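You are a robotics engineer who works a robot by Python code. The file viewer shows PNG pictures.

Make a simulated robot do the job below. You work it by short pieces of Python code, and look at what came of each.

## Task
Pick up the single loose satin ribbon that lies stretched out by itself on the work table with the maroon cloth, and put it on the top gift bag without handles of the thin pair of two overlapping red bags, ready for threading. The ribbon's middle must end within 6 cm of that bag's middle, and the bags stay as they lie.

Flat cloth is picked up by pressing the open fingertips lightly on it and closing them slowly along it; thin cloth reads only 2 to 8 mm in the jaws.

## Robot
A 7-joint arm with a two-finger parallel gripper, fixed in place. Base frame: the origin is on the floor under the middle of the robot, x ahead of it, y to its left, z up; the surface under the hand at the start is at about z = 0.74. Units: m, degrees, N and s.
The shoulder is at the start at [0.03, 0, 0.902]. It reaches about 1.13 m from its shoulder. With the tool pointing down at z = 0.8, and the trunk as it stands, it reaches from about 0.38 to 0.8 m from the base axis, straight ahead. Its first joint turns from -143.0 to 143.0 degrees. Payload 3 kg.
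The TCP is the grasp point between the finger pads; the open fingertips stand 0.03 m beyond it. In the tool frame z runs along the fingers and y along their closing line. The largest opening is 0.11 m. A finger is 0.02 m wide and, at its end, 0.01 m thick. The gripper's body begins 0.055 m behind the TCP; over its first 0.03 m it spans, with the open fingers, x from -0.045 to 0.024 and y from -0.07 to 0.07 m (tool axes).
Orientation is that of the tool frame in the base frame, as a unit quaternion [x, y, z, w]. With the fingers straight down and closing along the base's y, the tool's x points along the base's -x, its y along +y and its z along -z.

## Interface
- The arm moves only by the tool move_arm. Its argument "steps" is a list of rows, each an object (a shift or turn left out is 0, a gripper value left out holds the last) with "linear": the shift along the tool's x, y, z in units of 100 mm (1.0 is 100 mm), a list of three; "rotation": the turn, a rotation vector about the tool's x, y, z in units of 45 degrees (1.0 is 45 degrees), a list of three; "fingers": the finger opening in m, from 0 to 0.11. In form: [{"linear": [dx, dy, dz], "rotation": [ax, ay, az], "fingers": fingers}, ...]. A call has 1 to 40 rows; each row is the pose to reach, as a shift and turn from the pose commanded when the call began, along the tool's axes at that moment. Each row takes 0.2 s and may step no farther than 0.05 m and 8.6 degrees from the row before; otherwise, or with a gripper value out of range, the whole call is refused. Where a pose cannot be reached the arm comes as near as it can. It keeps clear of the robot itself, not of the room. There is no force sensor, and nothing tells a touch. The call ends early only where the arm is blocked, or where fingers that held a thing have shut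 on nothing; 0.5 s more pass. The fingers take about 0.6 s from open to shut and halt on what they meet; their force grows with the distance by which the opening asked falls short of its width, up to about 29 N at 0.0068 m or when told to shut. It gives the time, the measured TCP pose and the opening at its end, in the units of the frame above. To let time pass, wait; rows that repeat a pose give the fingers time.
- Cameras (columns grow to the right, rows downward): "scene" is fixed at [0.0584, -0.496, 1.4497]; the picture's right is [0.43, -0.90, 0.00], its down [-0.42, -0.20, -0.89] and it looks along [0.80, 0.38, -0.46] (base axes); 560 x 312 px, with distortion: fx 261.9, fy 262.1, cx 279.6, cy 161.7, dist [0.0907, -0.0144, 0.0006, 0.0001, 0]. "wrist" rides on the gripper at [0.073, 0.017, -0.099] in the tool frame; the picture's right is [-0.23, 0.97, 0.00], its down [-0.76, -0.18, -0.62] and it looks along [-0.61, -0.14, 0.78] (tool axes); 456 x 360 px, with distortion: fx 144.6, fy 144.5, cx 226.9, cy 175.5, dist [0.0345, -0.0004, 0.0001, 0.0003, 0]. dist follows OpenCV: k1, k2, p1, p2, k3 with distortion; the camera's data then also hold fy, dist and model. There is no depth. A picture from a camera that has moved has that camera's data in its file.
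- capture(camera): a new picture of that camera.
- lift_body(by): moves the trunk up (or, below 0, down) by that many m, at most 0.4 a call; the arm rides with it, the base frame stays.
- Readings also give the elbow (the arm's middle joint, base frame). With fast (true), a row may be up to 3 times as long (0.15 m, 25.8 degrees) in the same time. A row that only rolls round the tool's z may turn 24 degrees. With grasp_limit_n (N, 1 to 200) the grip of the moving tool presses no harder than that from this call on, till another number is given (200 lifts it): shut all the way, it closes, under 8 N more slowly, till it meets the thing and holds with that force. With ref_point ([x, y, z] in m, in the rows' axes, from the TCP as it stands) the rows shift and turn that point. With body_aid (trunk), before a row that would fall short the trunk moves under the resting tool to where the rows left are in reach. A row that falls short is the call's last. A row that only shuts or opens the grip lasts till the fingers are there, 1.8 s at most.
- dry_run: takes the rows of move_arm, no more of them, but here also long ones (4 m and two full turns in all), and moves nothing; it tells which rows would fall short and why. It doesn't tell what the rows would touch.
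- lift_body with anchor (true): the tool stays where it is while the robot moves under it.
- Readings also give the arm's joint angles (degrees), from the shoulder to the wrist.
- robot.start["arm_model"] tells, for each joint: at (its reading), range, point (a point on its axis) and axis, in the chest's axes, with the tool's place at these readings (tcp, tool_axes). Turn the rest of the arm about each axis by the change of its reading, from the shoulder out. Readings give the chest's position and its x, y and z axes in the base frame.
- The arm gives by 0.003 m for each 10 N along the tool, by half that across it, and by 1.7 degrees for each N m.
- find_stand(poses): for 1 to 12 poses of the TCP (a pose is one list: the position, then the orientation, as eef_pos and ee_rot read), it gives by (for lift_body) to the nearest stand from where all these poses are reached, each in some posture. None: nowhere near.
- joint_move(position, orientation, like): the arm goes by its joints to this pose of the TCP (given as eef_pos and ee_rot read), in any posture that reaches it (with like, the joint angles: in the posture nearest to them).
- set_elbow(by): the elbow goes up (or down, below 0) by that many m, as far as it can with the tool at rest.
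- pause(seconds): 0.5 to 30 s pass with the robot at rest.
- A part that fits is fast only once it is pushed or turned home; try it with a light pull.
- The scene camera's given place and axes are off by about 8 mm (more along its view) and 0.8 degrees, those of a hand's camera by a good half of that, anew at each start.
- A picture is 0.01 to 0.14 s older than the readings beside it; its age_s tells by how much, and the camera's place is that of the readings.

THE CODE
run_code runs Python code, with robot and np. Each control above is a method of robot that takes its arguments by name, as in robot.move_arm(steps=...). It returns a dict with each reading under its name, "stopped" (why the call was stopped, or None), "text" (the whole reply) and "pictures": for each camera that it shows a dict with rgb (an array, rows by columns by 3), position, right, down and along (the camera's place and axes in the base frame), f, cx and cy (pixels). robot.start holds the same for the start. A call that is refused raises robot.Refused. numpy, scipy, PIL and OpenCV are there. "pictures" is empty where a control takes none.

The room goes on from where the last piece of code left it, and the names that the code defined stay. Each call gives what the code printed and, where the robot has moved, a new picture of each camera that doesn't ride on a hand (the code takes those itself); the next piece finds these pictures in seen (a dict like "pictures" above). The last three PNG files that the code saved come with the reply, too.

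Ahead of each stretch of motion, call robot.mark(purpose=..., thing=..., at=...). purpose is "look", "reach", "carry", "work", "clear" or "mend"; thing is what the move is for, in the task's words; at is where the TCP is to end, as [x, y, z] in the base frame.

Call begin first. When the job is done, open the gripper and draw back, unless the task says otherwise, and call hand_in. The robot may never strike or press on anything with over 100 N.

Request:
begin()

```text
The code runs in /workdir/runs/start0.
time: 0.0
eef_pos: [0.5311, -0.2706, 1.0141]
ee_rot: [0.0, 1.0, 0.0, 0.0]
grip_width: 0.1102
joint angles: [20.0, 11.1, 7.3, 18.6, -12.7, 23.9, -24.1]
elbow: [0.3349, -0.1845, 1.3693]
trunk travel left (down, up): [-0.281, 0.209]
chest position: [0.0012, 0.0016, 0.9861]
chest axes: [[1.0, -0.0002, -0.0005], [0.0002, 1.0, 0.0], [0.0005, 0.0, 1.0]]
at 0 s; pictures: scene
```

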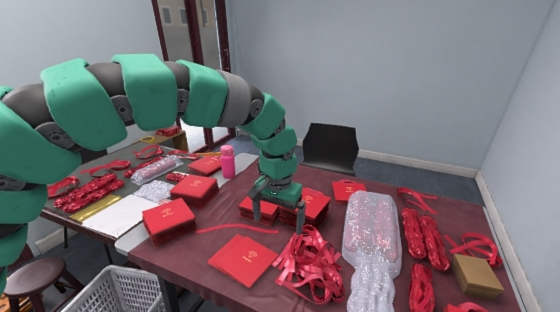

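```python
from PIL import Image
import cv2
print(robot.start.keys())
print({k:v for k,v in robot.start.items() if k!='pictures'})
s=robot.capture(camera='scene')['pictures']['scene']
w=robot.capture(camera='wrist')['pictures']['wrist']
print({k:v for k,v in s.items() if k!='rgb'})
print({k:v for k,v in w.items() if k!='rgb'})
Image.fromarray(s['rgb']).resize((1680,936),Image.LANCZOS).save('s.png')
Image.fromarray(s['rgb'][150:312,120:380]).resize((1560,972),Image.LANCZOS).save('s2.png')
Image.fromarray(w['rgb']).resize((1368,1080),Image.LANCZOS).save('w.png')
```

```text
dict_keys(['stopped', 'text', 'time', 'eef_pos', 'ee_rot', 'grip_width', 'joint angles', 'elbow', 'trunk travel left (down, up)', 'chest position', 'chest axes', 'pictures', 'arm_model'])
{'stopped': None, 'text': 'time: 0.0\neef_pos: [0.5311, -0.2706, 1.0141]\nee_rot: [0.0, 1.0, 0.0, 0.0]\ngrip_width: 0.1102\njoint angles: [20.0, 11.1, 7.3, 18.6, -12.7, 23.9, -24.1]\nelbow: [0.3349, -0.1845, 1.3693]\ntrunk travel left (down, up): [-0.281, 0.209]\nchest position: [0.0012, 0.0016, 0.9861]\nchest axes: [[1.0, -0.0002, -0.0005], [0.0002, 1.0, 0.0], [0.0005, 0.0, 1.0]]', 'time': 0.0, 'eef_pos': [0.5311, -0.2706, 1.0141], 'ee_rot': [0.0, 1.0, 0.0, 0.0], 'grip_width': 0.1102, 'joint angles': [20.0, 11.1, 7.3, 18.6, -12.7, 23.9, -24.1], 'elbow': [0.3349, -0.1845, 1.3693], 'trunk travel left (down, up)': [-0.281, 0.209], 'chest position': [0.0012, 0.0016, 0.9861], 'chest axes': [[1.0, -0.0002, -0.0005], [0.0002, 1.0, 0.0], [0.0005, 0.0, 1.0]], 'arm_model': {'at': [20.03, 11.15, 7.26, 18.59, -12.72, 23.92, -24.11], 'range': [[-141.0, 141.0], [-24.0, 37.0], [-36.0, 36.0], [-17.0, 37.0], [-164.0, 164.0], [-39.0, 39.0], [-172.0, 172.0]], 'point': [[0.0295, 0.0, -0.0835], [0.0681, -0.0141, 0.1387], [0.1392, -0.0497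, 0.2584], [0.3367, -0.1852, 0.3814], [0.3991, -0.2132, 0.3589], [0.5292, -0.2714, 0.2251], [0.5293, -0.2714, 0.1651]], 'axis': [[0.0005, 0.0, -1.0], [1.0277, 2.8185, 0.0005], [1.5685, -0.5718, -1.1013], [1.8453, 3.4487, 0.8377], [0.867, -0.388, -0.3125], [1.2256, 2.7382, 0.0007], [0.0003, 0.0001, -1.0]], 'slides': [False, False, False, False, False, False, False], 'tcp': [0.5293, -0.2714, 0.0301], 'tool_axes': [[-1.0, 0.0001, -0.0003], [0.0001, 1.0, 0.0001], [0.0003, 0.0001, -1.0]]}}
{'position': array([ 0.0584, -0.496 ,  1.4497]), 'right': array([ 0.4321, -0.9018,  0.    ]), 'down': array([-0.419 , -0.2008, -0.8855]), 'along': array([ 0.7986,  0.3826, -0.4646]), 'f': 261.9, 'cx': 279.6, 'cy': 161.7, 'fy': 262.1, 'dist': array([ 0.0907, -0.0144,  0.0006,  0.0001,  0.    ]), 'model': 'radial', 'age_s': 0.103}
{'position': array([ 0.457 , -0.253 ,  1.1125]), 'right': array([ 2.274e-01,  9.738e-01, -4.000e-04]), 'down': array([ 0.7631, -0.1779,  0.6213]), 'along': array([ 0.605 , -0.1415, -0.7835]), 'f': 144.6, 'cx': 226.9, 'cy': 175.5, 'fy': 144.5, 'dist': array([ 0.0345, -0.0004,  0.0001,  0.0003,  0.    ]), 'model': 'radial', 'age_s': 0.037}
at 0 s; pictures: s.png, s2.png, w.png
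```

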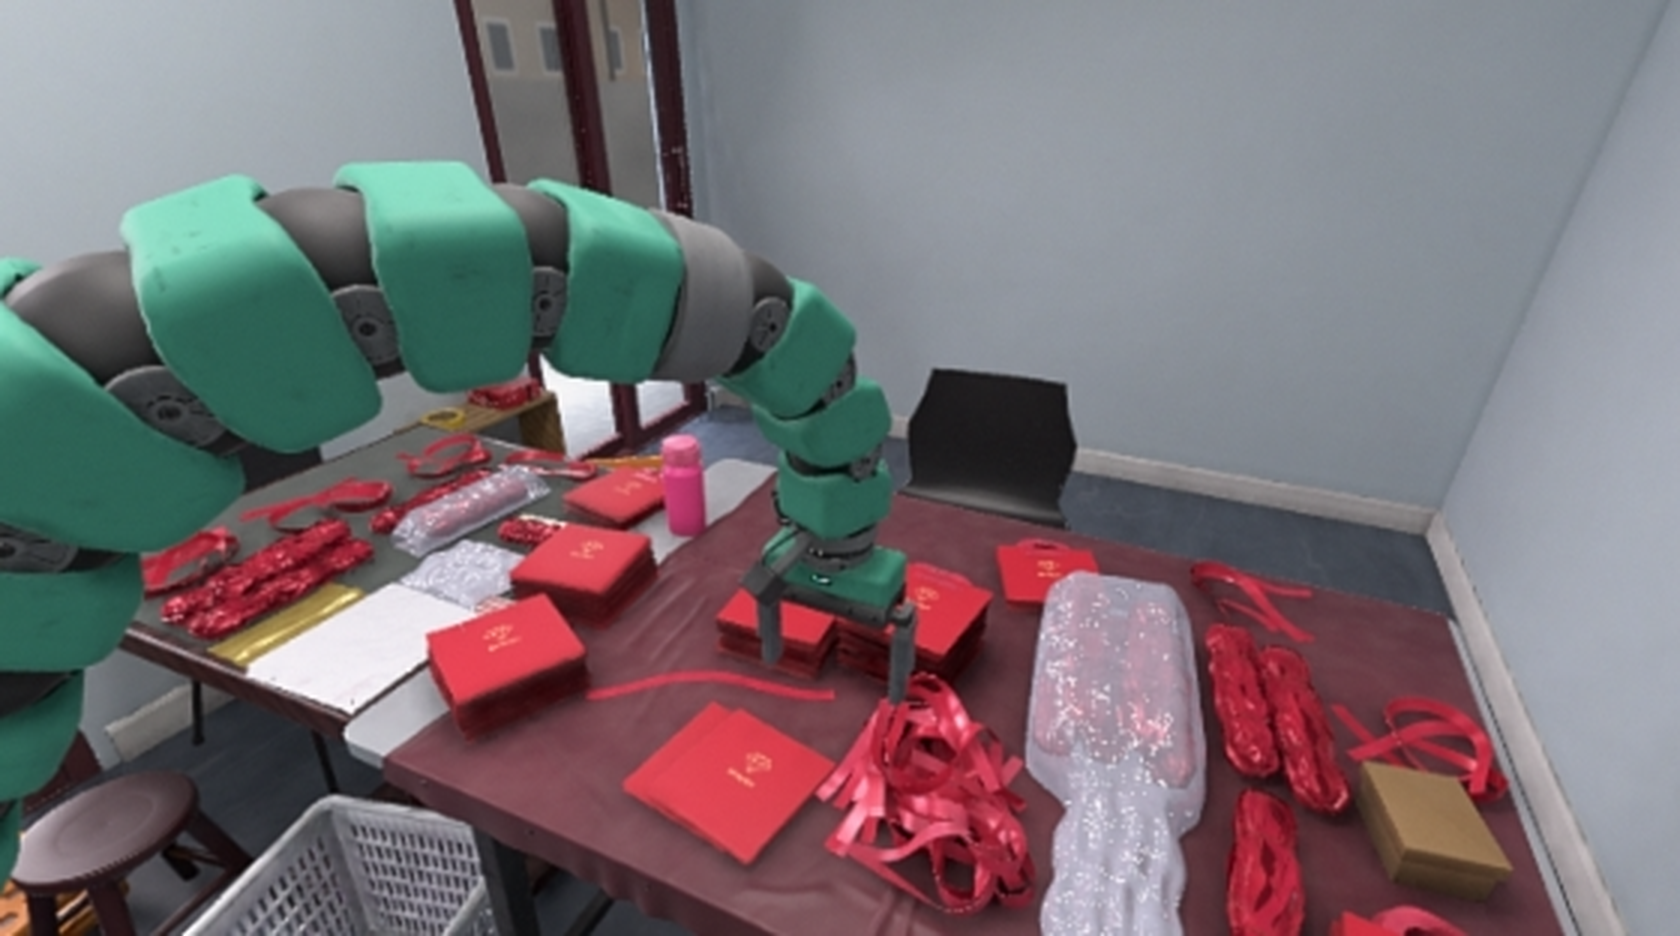

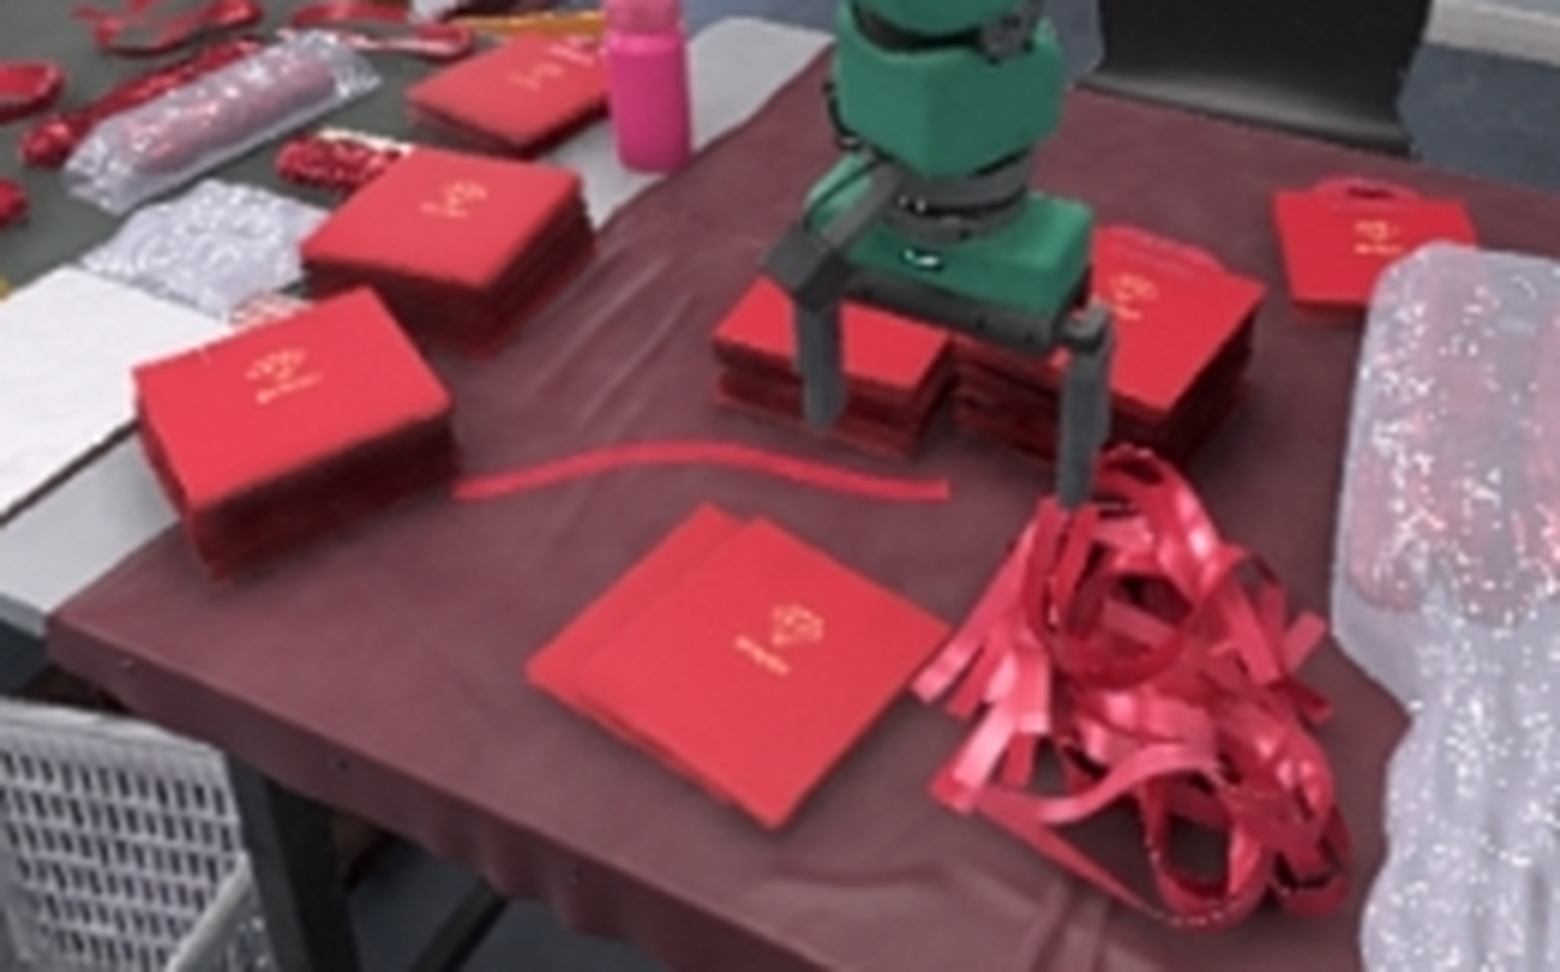

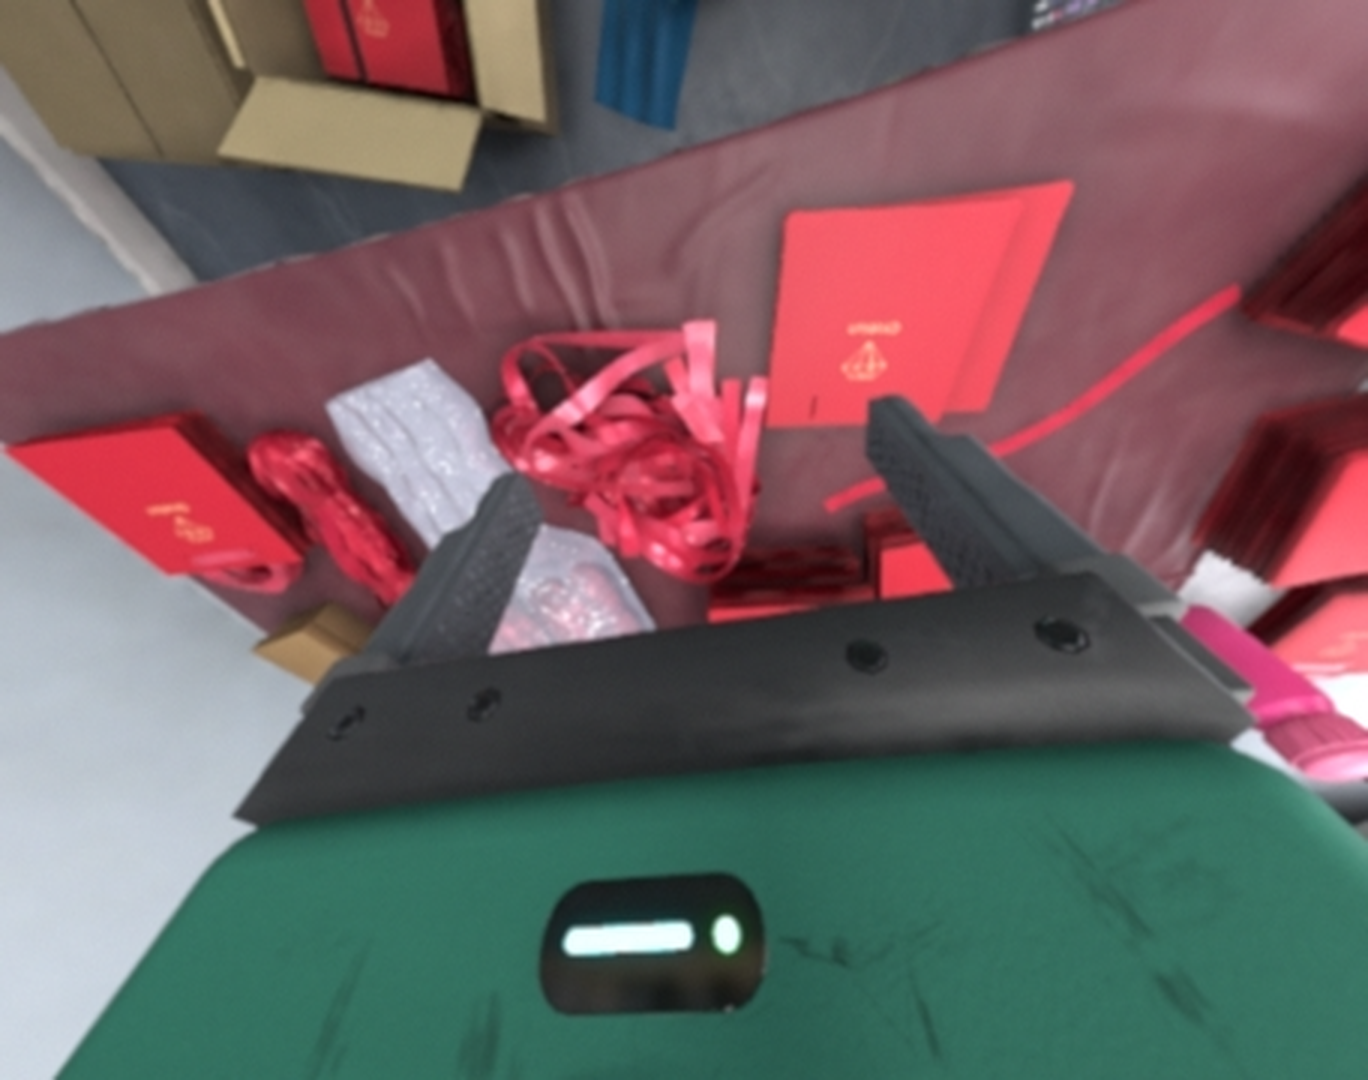

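```python
def Kof(c): return np.array([[c['f'],0,c['cx']],[0,c.get('fy',c['f']),c['cy']],[0,0,1]])
def ray(c,u,v):
    p=cv2.undistortPoints(np.array([[[u,v]]],float),Kof(c),np.array(c['dist'],float))[0,0]
    d=p[0]*np.array(c['right'])+p[1]*np.array(c['down'])+np.array(c['along'])
    return np.array(c['position']),d/np.linalg.norm(d)
def onz(c,u,v,z):
    o,d=ray(c,u,v); return o+d*(z-o[2])/d[2]
def proj(c,P):
    P=np.atleast_2d(P)-np.array(c['position'])
    Q=np.stack([P@c['right'],P@c['down'],P@c['along']],1)
    return cv2.projectPoints(Q,np.zeros(3),np.zeros(3),Kof(c),np.array(c['dist'],float))[0][:,0]
def tri(rs):
    A=np.zeros((3,3));b=np.zeros(3)
    for o,d in rs:
        M=np.eye(3)-np.outer(d,d);A+=M;b+=M@o
    p=np.linalg.solve(A,b)
    return p,[np.linalg.norm(np.cross(p-o,d)) for o,d in rs]
np.set_printoptions(precision=4,suppress=True)
S2=lambda x,y:((x+.5)/6-.5+120,(y+.5)/6-.5+150)
W3=lambda x,y:((x+.5)/3-.5,(y+.5)/3-.5)
pairs={'ribL':((456,492),(1238,294)),'ribR':((948,490),(828,506)),'bag near right':((772,829),(789,213)),'bag far right':((951,630),(768,427)),'low near left':((526,672),(1074,182)),'low far left':((708,503),(984,410))}
for k,(a,b) in pairs.items():
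    print(k,tri([ray(s,*S2(*a)),ray(w,*W3(*b))]),onz(s,*S2(*a),.74),onz(w,*W3(*b),.74))
def ortho(c,z,x0=.3,x1=.9,y0=-.3,y1=.4,res=0.0006):
    xs=np.arange(x1,x0,-res);ys=np.arange(y1,y0,-res)
    X,Y=np.meshgrid(xs,ys,indexing='ij')
    P=np.stack([X.ravel(),Y.ravel(),np.full(X.size,z)],1)-np.array(c['position'])
    a=P@c['right'];b=P@c['down'];d=P@c['along'];a/=d;b/=d
    r2=a*a+b*b;k1,k2,p1,p2,k3=c['dist'];f=1+k1*r2+k2*r2*r2
    u=(a*f+2*p1*a*b+p2*(r2+2*a*a))*c['f']+c['cx'];v=(b*f+p1*(r2+2*b*b)+2*p2*a*b)*c['fy']+c['cy']
    u[d<0.01]=-10
    im=cv2.remap(c['rgb'],u.reshape(X.shape).astype('f4'),v.reshape(X.shape).astype('f4'),cv2.INTER_CUBIC)
    for x in np.arange(np.ceil(x0*20)/20,x1,.05):
        r=int((x1-x)/res);cv2.putText(im,'%.2f'%x,(2,r-2),0,.45,(255,255,0),1)
        for y in np.arange(np.ceil(y0*20)/20,y1,.05):
            cc=int((y1-y)/res);cv2.drawMarker(im,(cc,r),(255,255,0),0,7,1)
    for y in np.arange(np.ceil(y0*20)/20,y1,.05):
        cc=int((y1-y)/res);cv2.putText(im,'%.2f'%y,(cc-15,12),0,.45,(255,255,0),1)
    return im
Image.fromarray(ortho(s,.74)).save('os.png')
Image.fromarray(ortho(w,.74)).save('ow.png')
```

```text
ribL (array([0.6275, 0.1379, 0.7311]), [np.float64(6.26731707231536e-05), np.float64(6.267317072325553e-05)]) [0.6204 0.13   0.74  ] [0.6236 0.1289 0.74  ]
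ribR (array([ 0.7206, -0.1721,  0.7768]), [np.float64(0.0017075942092520057), np.float64(0.0017075942092519881)]) [ 0.7547 -0.1538  0.74  ] [ 0.7514 -0.1641  0.74  ]
bag near right (array([ 0.4903, -0.1883,  0.7588]), [np.float64(0.0009715803381210672), np.float64(0.0009715803381211382)]) [ 0.5017 -0.179   0.74  ] [ 0.4926 -0.1858  0.74  ]
bag far right (array([ 0.6322, -0.2173,  0.7668]), [np.float64(0.001748727114620363), np.float64(0.001748727114620177)]) [ 0.6532 -0.2053  0.74  ] [ 0.6473 -0.2158  0.74  ]
low near left (array([ 0.5206, -0.0104,  0.7487]), [np.float64(0.0006169631612787225), np.float64(0.0006169631612786674)]) [ 0.5265 -0.0036  0.74  ] [ 0.5221 -0.0053  0.74  ]
low far left (array([ 0.6702, -0.031 ,  0.7496]), [np.float64(0.002989800216290229), np.float64(0.0029898002162901745)]) [ 0.6791 -0.0211  0.74  ] [ 0.6758 -0.0286  0.74  ]
at 0 s; pictures: os.png, ow.png
```

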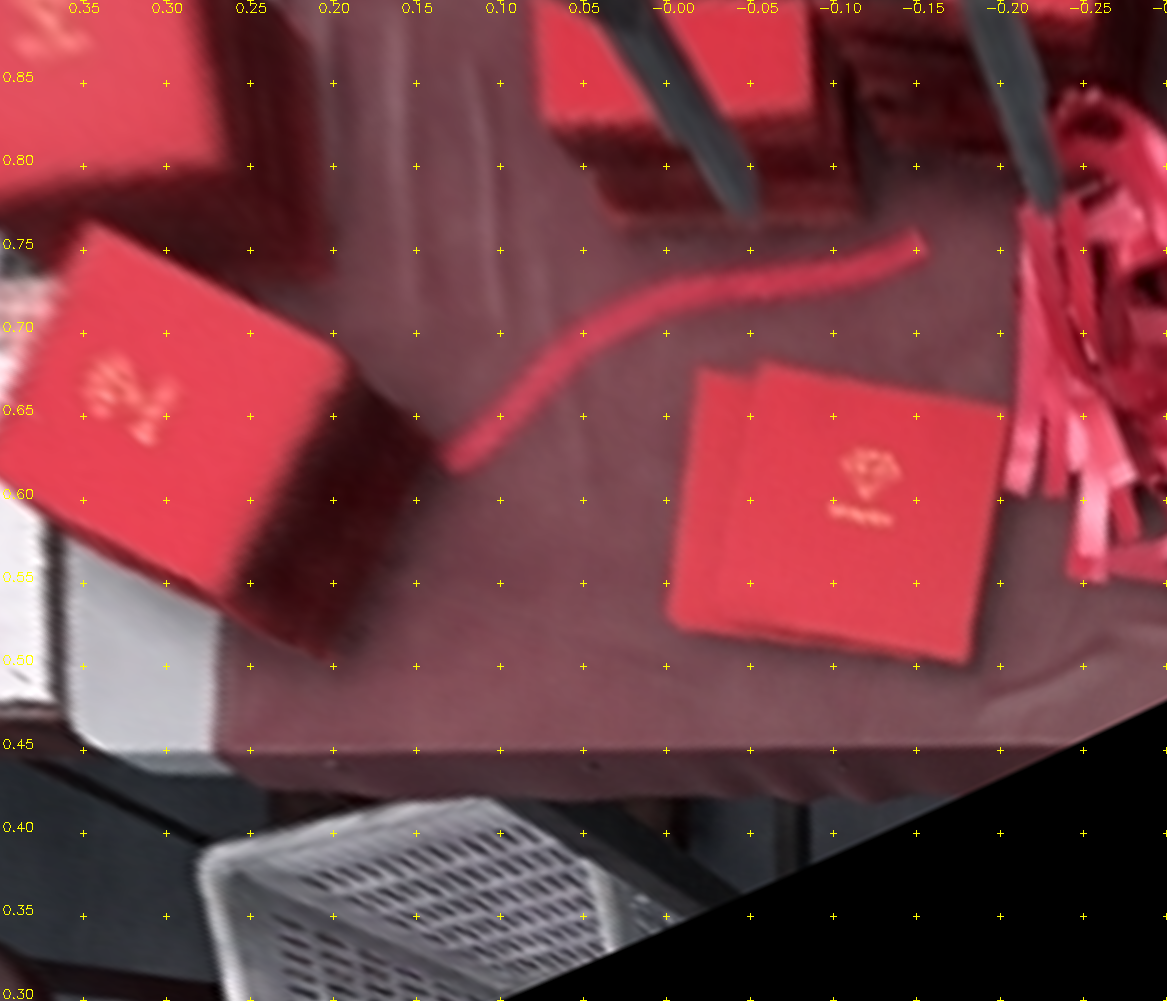

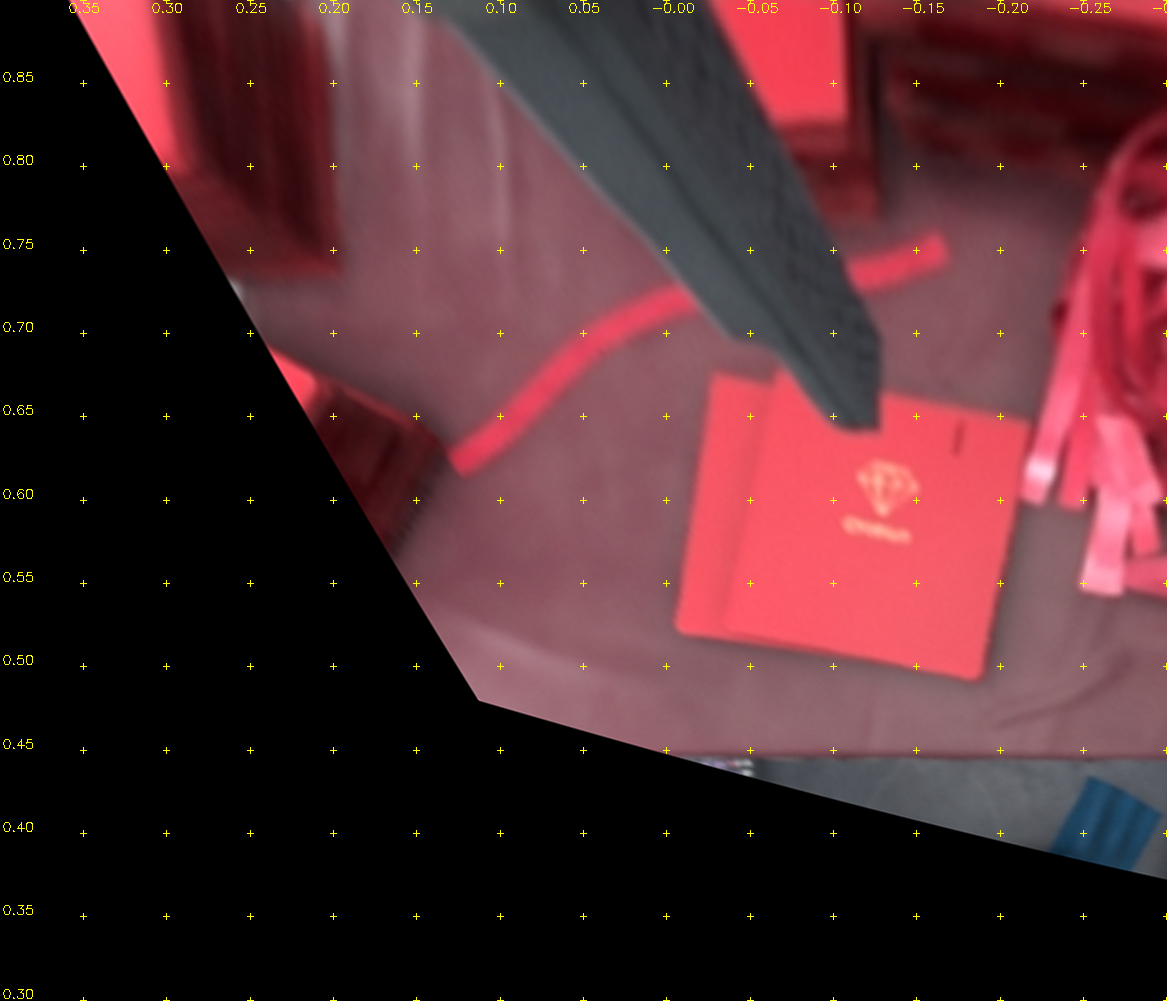

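```python
from scipy.spatial.transform import Rotation as Rot, Slerp
R0=Rot.from_quat([0,1,0,0])
def yawR(a): return Rot.from_euler('z',a,degrees=True)*R0
cmd={'p':np.array(robot.start['eef_pos']),'R':R0,'g':0.11}
def rows_of(poses):
    out=[]
    for p,R,g in poses:
        r={'linear':(cmd['R'].inv().apply(np.array(p)-cmd['p'])/0.1).tolist(),'rotation':(np.degrees((cmd['R'].inv()*R).as_rotvec())/45).tolist()}
        if g is not None: r['fingers']=float(g)
        out.append(r)
    return out
def line(p,R=None,g=None,n=10,ease=True):
    R=cmd['R'] if R is None else R
    sl=Slerp([0,1],Rot.concatenate([cmd['R'],R]));o=[]
    for i in range(1,n+1):
        t=i/n
        if ease:t=t*t*(3-2*t)
        o.append((cmd['p']+(np.array(p)-cmd['p'])*t,sl(t),None if g is None else cmd['g']+(g-cmd['g'])*t))
    return o
def go(poses,**kw):
    r=robot.move_arm(steps=rows_of(poses),**kw)
    cmd['p']=np.array(poses[-1][0]);cmd['R']=poses[-1][1]
    gs=[g for _,_,g in poses if g is not None]
    if gs:cmd['g']=gs[-1]
    print(r['text']);print('cmd',cmd['p'],'stopped',r['stopped'])
    return r
print(robot.dry_run(steps=rows_of([([0.71,0,0.86],yawR(18),.06),([0.718,0,0.765],yawR(18),.06),([0.70,-0.02,0.97],yawR(18),.06),([0.585,-0.125,0.97],yawR(0),.06),([0.585,-0.125,0.79],yawR(0),.06)]))['text'])
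```

```text
every row is in reach
at 0 s; pictures: scene
```

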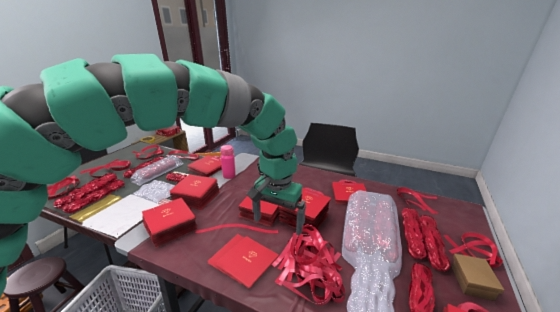

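```python
robot.mark(purpose='reach',thing='loose satin ribbon',at=[0.718,0.0,0.77])
r=go(line([0.717,0.0,0.835],yawR(18),0.06,n=14))
w1=robot.capture(camera='wrist')['pictures']['wrist']
s1=robot.capture(camera='scene')['pictures']['scene']
Image.fromarray(w1['rgb']).resize((1368,1080),Image.LANCZOS).save('w.png')
Image.fromarray(ortho(w1,.74,.45,.85,-.25,.2,.0004)).save('ow.png')
Image.fromarray(s1['rgb'][150:312,120:380]).resize((1560,972),Image.LANCZOS).save('s2.png')
```

```text
time: 4.0
eef_pos: [0.7159, -0.0021, 0.8344]
ee_rot: [-0.154, 0.988, 0.001, 0.001]
grip_width: 0.06
joint angles: [-0.5, 21.5, 0.5, 12.2, -0.4, 22.2, -18.0]
elbow: [0.5151, -0.0016, 1.2045]
joints allow a turn about the tool's z of: [190.0, -150.0]
trunk travel left (down, up): [-0.281, 0.209]
chest position: [0.0014, 0.0016, 0.9861]
chest axes: [[1.0, -0.0001, -0.0007], [0.0001, 1.0, 0.0], [0.0007, 0.0, 1.0]]
cmd [0.717 0.    0.835] stopped None
at 4 s; pictures: scene, w.png, ow.png, s2.png
```

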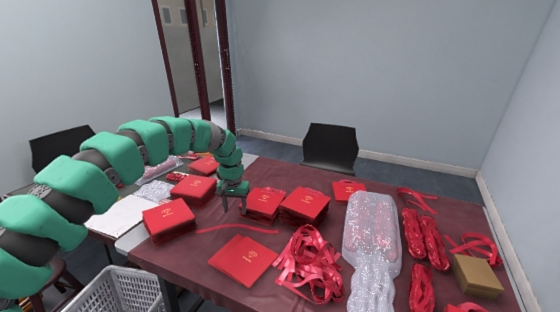

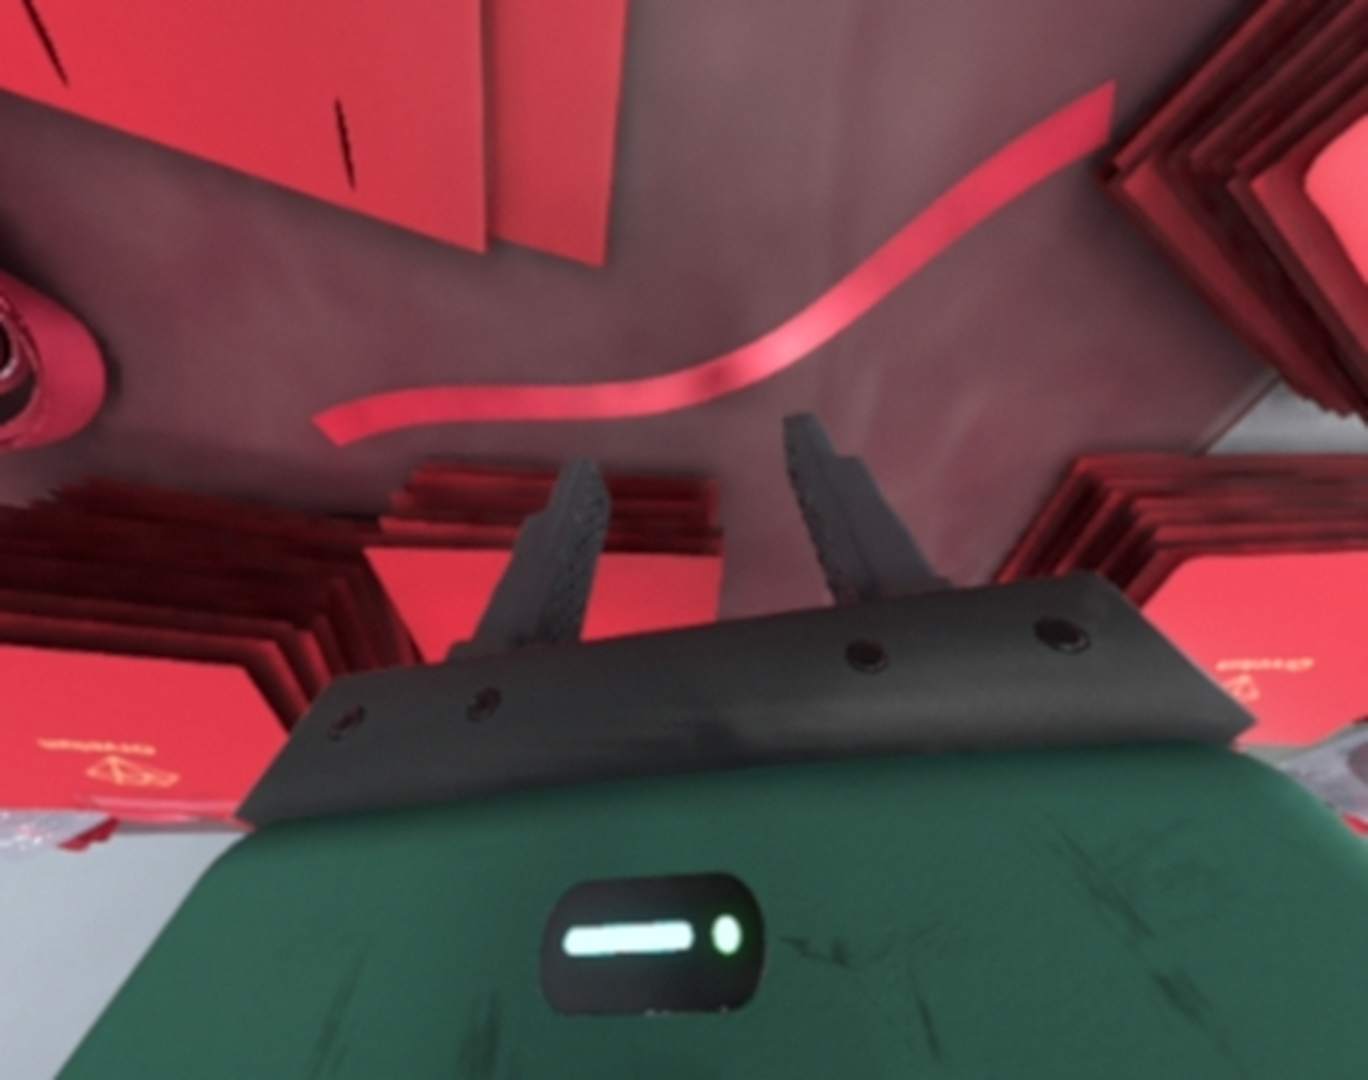

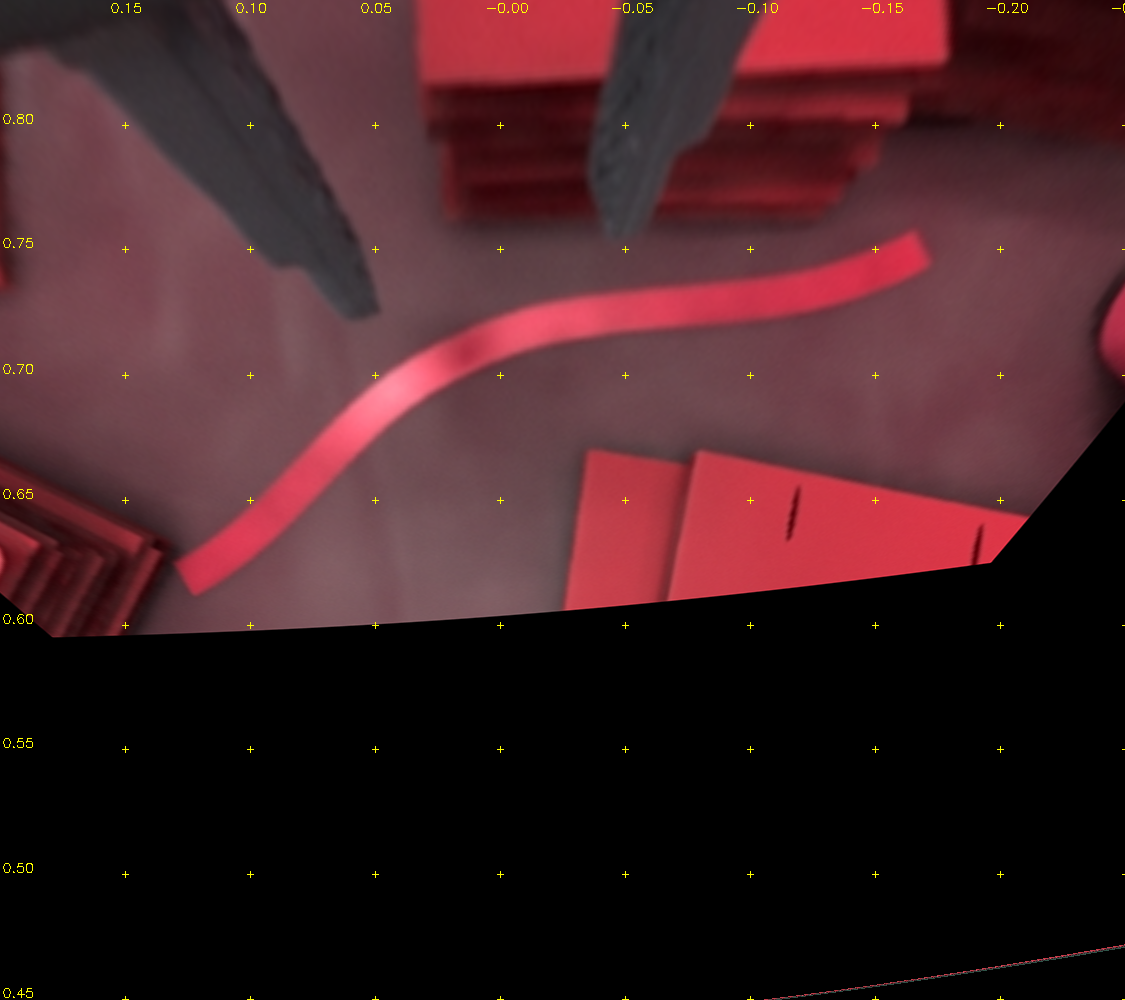

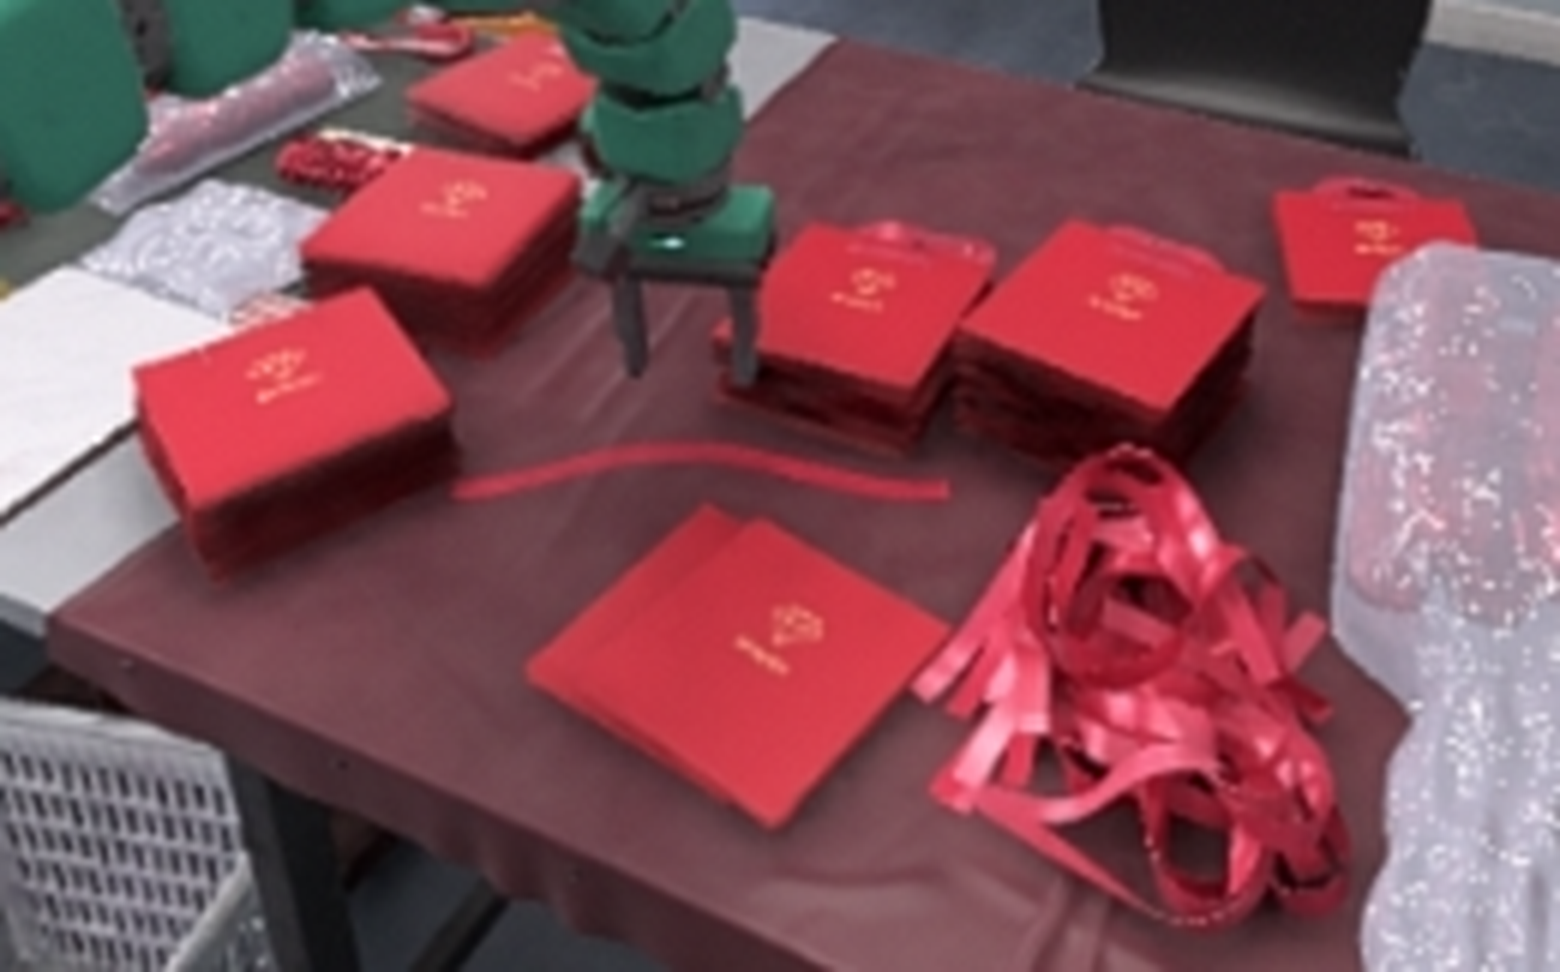

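```python
pairs={'ribL':((1238,294),(1112,112),(456,492)),'ribR':((828,506),(326,433),(948,490)),'low far left':((984,410),(603,266),(708,503)),'slit end':((812,418),(66,82),None),'stack corner':((1247,314),(1107,182),None),'top far left':((941,420),(486,253),(757,517))}
for k,(a,b,c) in pairs.items():
    print(k,tri([ray(w,*W3(*a)),ray(w1,*W3(*b))]), None if c is None else tri([ray(s,*S2(*c)),ray(w1,*W3(*b))]))
# centre line
res=.0004
im=ortho(w1,.741,.45,.85,-.25,.2,res).astype(int)
m=((im[...,0]>165)&(im[...,0]-im[...,1]>70)).astype('u1')
m=cv2.morphologyEx(m,cv2.MORPH_CLOSE,np.ones((5,5)))
n,lab=cv2.connectedComponents(m)
L=lab[320,570];rr,cc=np.nonzero(lab==L)
X=.85-rr*res;Y=.2-cc*res
ys=np.arange(-.16,.121,.01);xs=np.array([X[abs(Y-y)<.001].mean() for y in ys])
ys=np.r_[-.169,ys,.126];xs=np.r_[.751,xs,.618]
sl=np.r_[0,np.cumsum(np.hypot(np.diff(xs),np.diff(ys)))]
print(np.c_[ys,xs,sl]);print('mid',np.interp(sl[-1]/2,sl,xs),np.interp(sl[-1]/2,sl,ys))
# fingertips predicted
Rm=Rot.from_quat(r['ee_rot']);pm=np.array(r['eef_pos'])
I=np.array(Image.fromarray(w1['rgb'][110:230,140:330]).resize((1520,960),Image.LANCZOS))
for sy in(-1,1):
    for x in(-.01,.01):
        for y in(.03,.04):
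            u=proj(w1,pm+Rm.apply([x,sy*y,.03]))[0]
            cv2.circle(I,(int((u[0]-140+.5)*8),int((u[1]-110+.5)*8)),4,(0,255,255),-1)
Image.fromarray(I).save('f.png')
```

```text
ribL (array([0.6197, 0.1207, 0.7486]), [np.float64(0.00045875973884509127), np.float64(0.0004587597388448772)]) (array([0.6184, 0.1268, 0.7421]), [np.float64(0.0009846446586632095), np.float64(0.0009846446586631594)])
ribR (array([ 0.7488, -0.165 ,  0.7438]), [np.float64(0.00030050506933014244), np.float64(0.00030050506933004134)]) (array([ 0.7446, -0.159 ,  0.7509]), [np.float64(0.0004445705867412736), np.float64(0.0004445705867413777)])
low far left (array([ 0.6696, -0.0339,  0.7492]), [np.float64(0.0008027658362732558), np.float64(0.0008027658362733705)]) (array([ 0.6671, -0.0318,  0.755 ]), [np.float64(0.0012282013788137392), np.float64(0.0012282013788137978)])
slit end (array([ 0.6401, -0.1789,  0.7541]), [np.float64(0.0003952942112239077), np.float64(0.00039529421122374924)]) None
stack corner (array([0.6348, 0.1288, 0.7524]), [np.float64(0.0002955856359495933), np.float64(0.00029558563594952715)]) None
top far left (array([ 0.6674, -0.072 ,  0.7565]), [np.float64(0.0002047065685587457), np.float64(0.00020470656855873671)]) (array([ 0.6655, -0.0694,  0.7607]), [np.float64(0.001808249176033193), np.float64(0.0018082491760331024)])
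[[-0.169   0.751   0.    ]
 [-0.16    0.7463  0.0101]
 [-0.15    0.7421  0.021 ]
 [-0.14    0.7383  0.0317]
 [-0.13    0.7354  0.0421]
 [-0.12    0.733   0.0524]
 [-0.11    0.7312  0.0626]
 [-0.1     0.7302  0.0726]
 [-0.09    0.729   0.0827]
 [-0.08    0.728   0.0927]
 [-0.07    0.727   0.1028]
 [-0.06    0.7262  0.1128]
 [-0.05    0.7252  0.1229]
 [-0.04    0.7238  0.133 ]
 [-0.03    0.7224  0.143 ]
 [-0.02    0.7207  0.1532]
 [-0.01    0.7182  0.1635]
 [ 0.      0.7146  0.1741]
 [ 0.01    0.7104  0.185 ]
 [ 0.02    0.7051  0.1963]
 [ 0.03    0.7001  0.2075]
 [ 0.04    0.6936  0.2194]
 [ 0.05    0.6858  0.2321]
 [ 0.06    0.6768  0.2456]
 [ 0.07    0.6666  0.2599]
 [ 0.08    0.6558  0.2745]
 [ 0.09    0.6458  0.2887]
 [ 0.1     0.6365  0.3023]
 [ 0.11    0.6288  0.3149]
 [ 0.12    0.6219  0.3271]
 [ 0.126   0.618   0.3343]]
mid 0.7169831085631589 -0.006581765626850888
at 4 s; pictures: f.png
```

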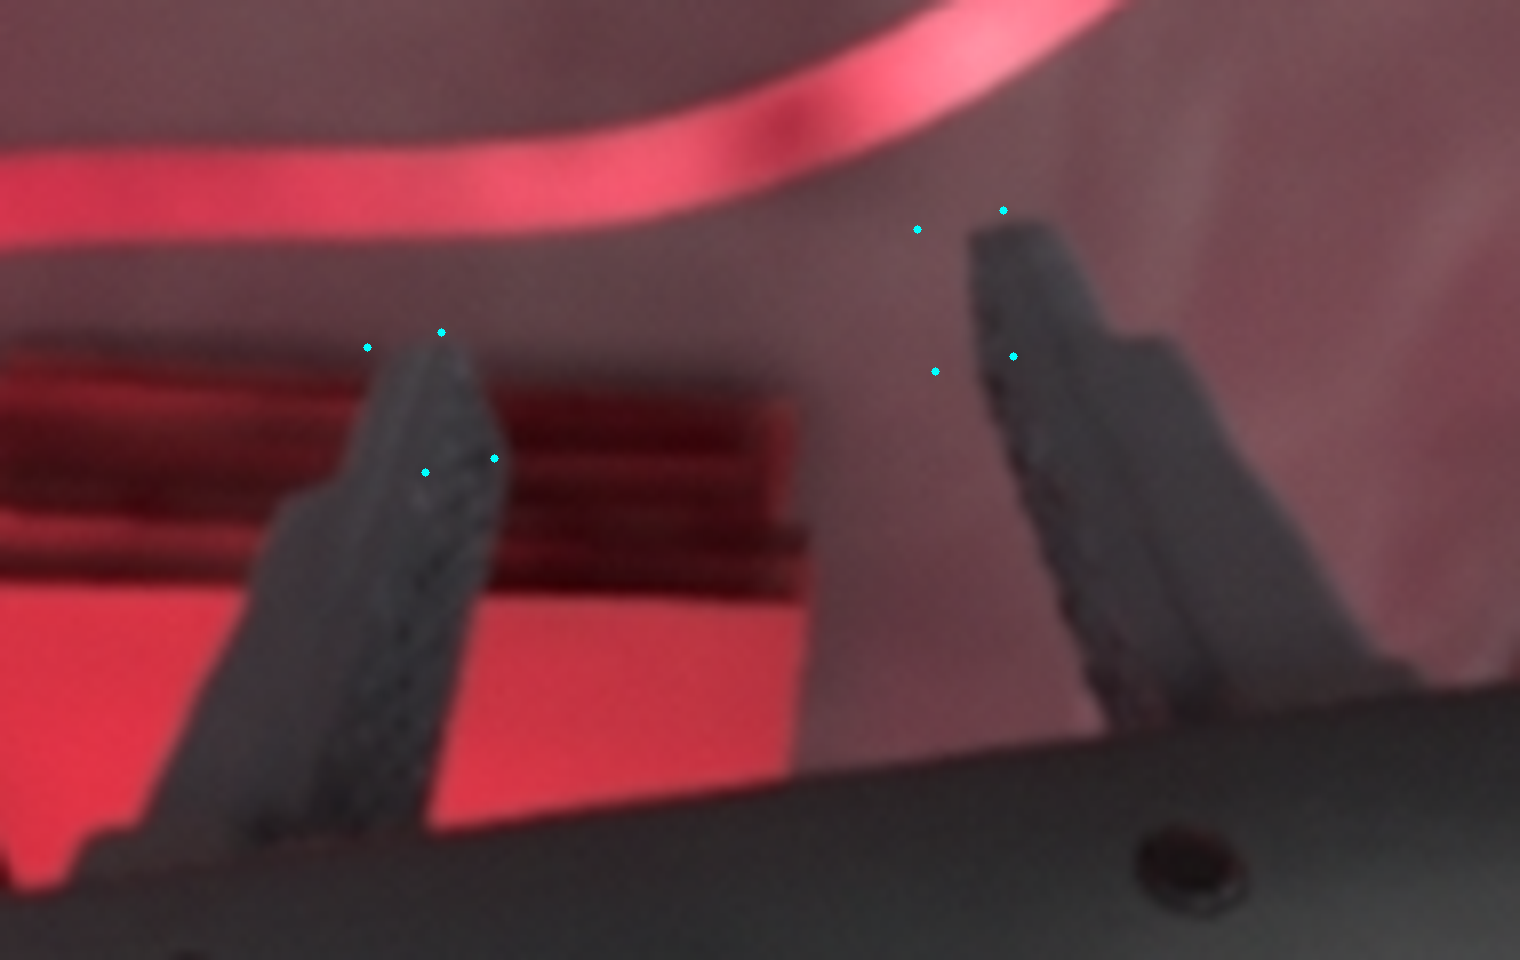

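```python
robot.mark(purpose='reach',thing='loose satin ribbon',at=[0.7135,-0.008,0.772])
r=go(line([0.7135,-0.008,0.772],yawR(18),None,n=8))
def snap():
    w=robot.capture(camera='wrist')['pictures']['wrist']
    s=robot.capture(camera='scene')['pictures']['scene']
    Image.fromarray(w['rgb']).resize((1368,1080),Image.LANCZOS).save('w.png')
    Image.fromarray(w['rgb'][100:220,140:330]).resize((1520,960),Image.LANCZOS).save('f.png')
    Image.fromarray(s['rgb'][130:312,120:380]).resize((1560,1092),Image.LANCZOS).save('s2.png')
    return w,s
w2,s2=snap()
```

```text
time: 5.8
eef_pos: [0.7118, -0.0089, 0.7727]
ee_rot: [-0.154, 0.988, 0.001, 0.001]
grip_width: 0.06
joint angles: [-0.1, 23.1, 0.7, 12.8, -0.5, 19.8, -18.6]
elbow: [0.5262, -0.006, 1.1597]
joints allow a turn about the tool's z of: [200.0, -170.0]
trunk travel left (down, up): [-0.281, 0.209]
chest position: [0.0014, 0.0016, 0.9861]
chest axes: [[1.0, -0.0001, -0.0007], [0.0001, 1.0, 0.0], [0.0007, 0.0, 1.0]]
cmd [ 0.7135 -0.008   0.772 ] stopped None
at 6 s; pictures: scene, w.png, f.png, s2.png
```

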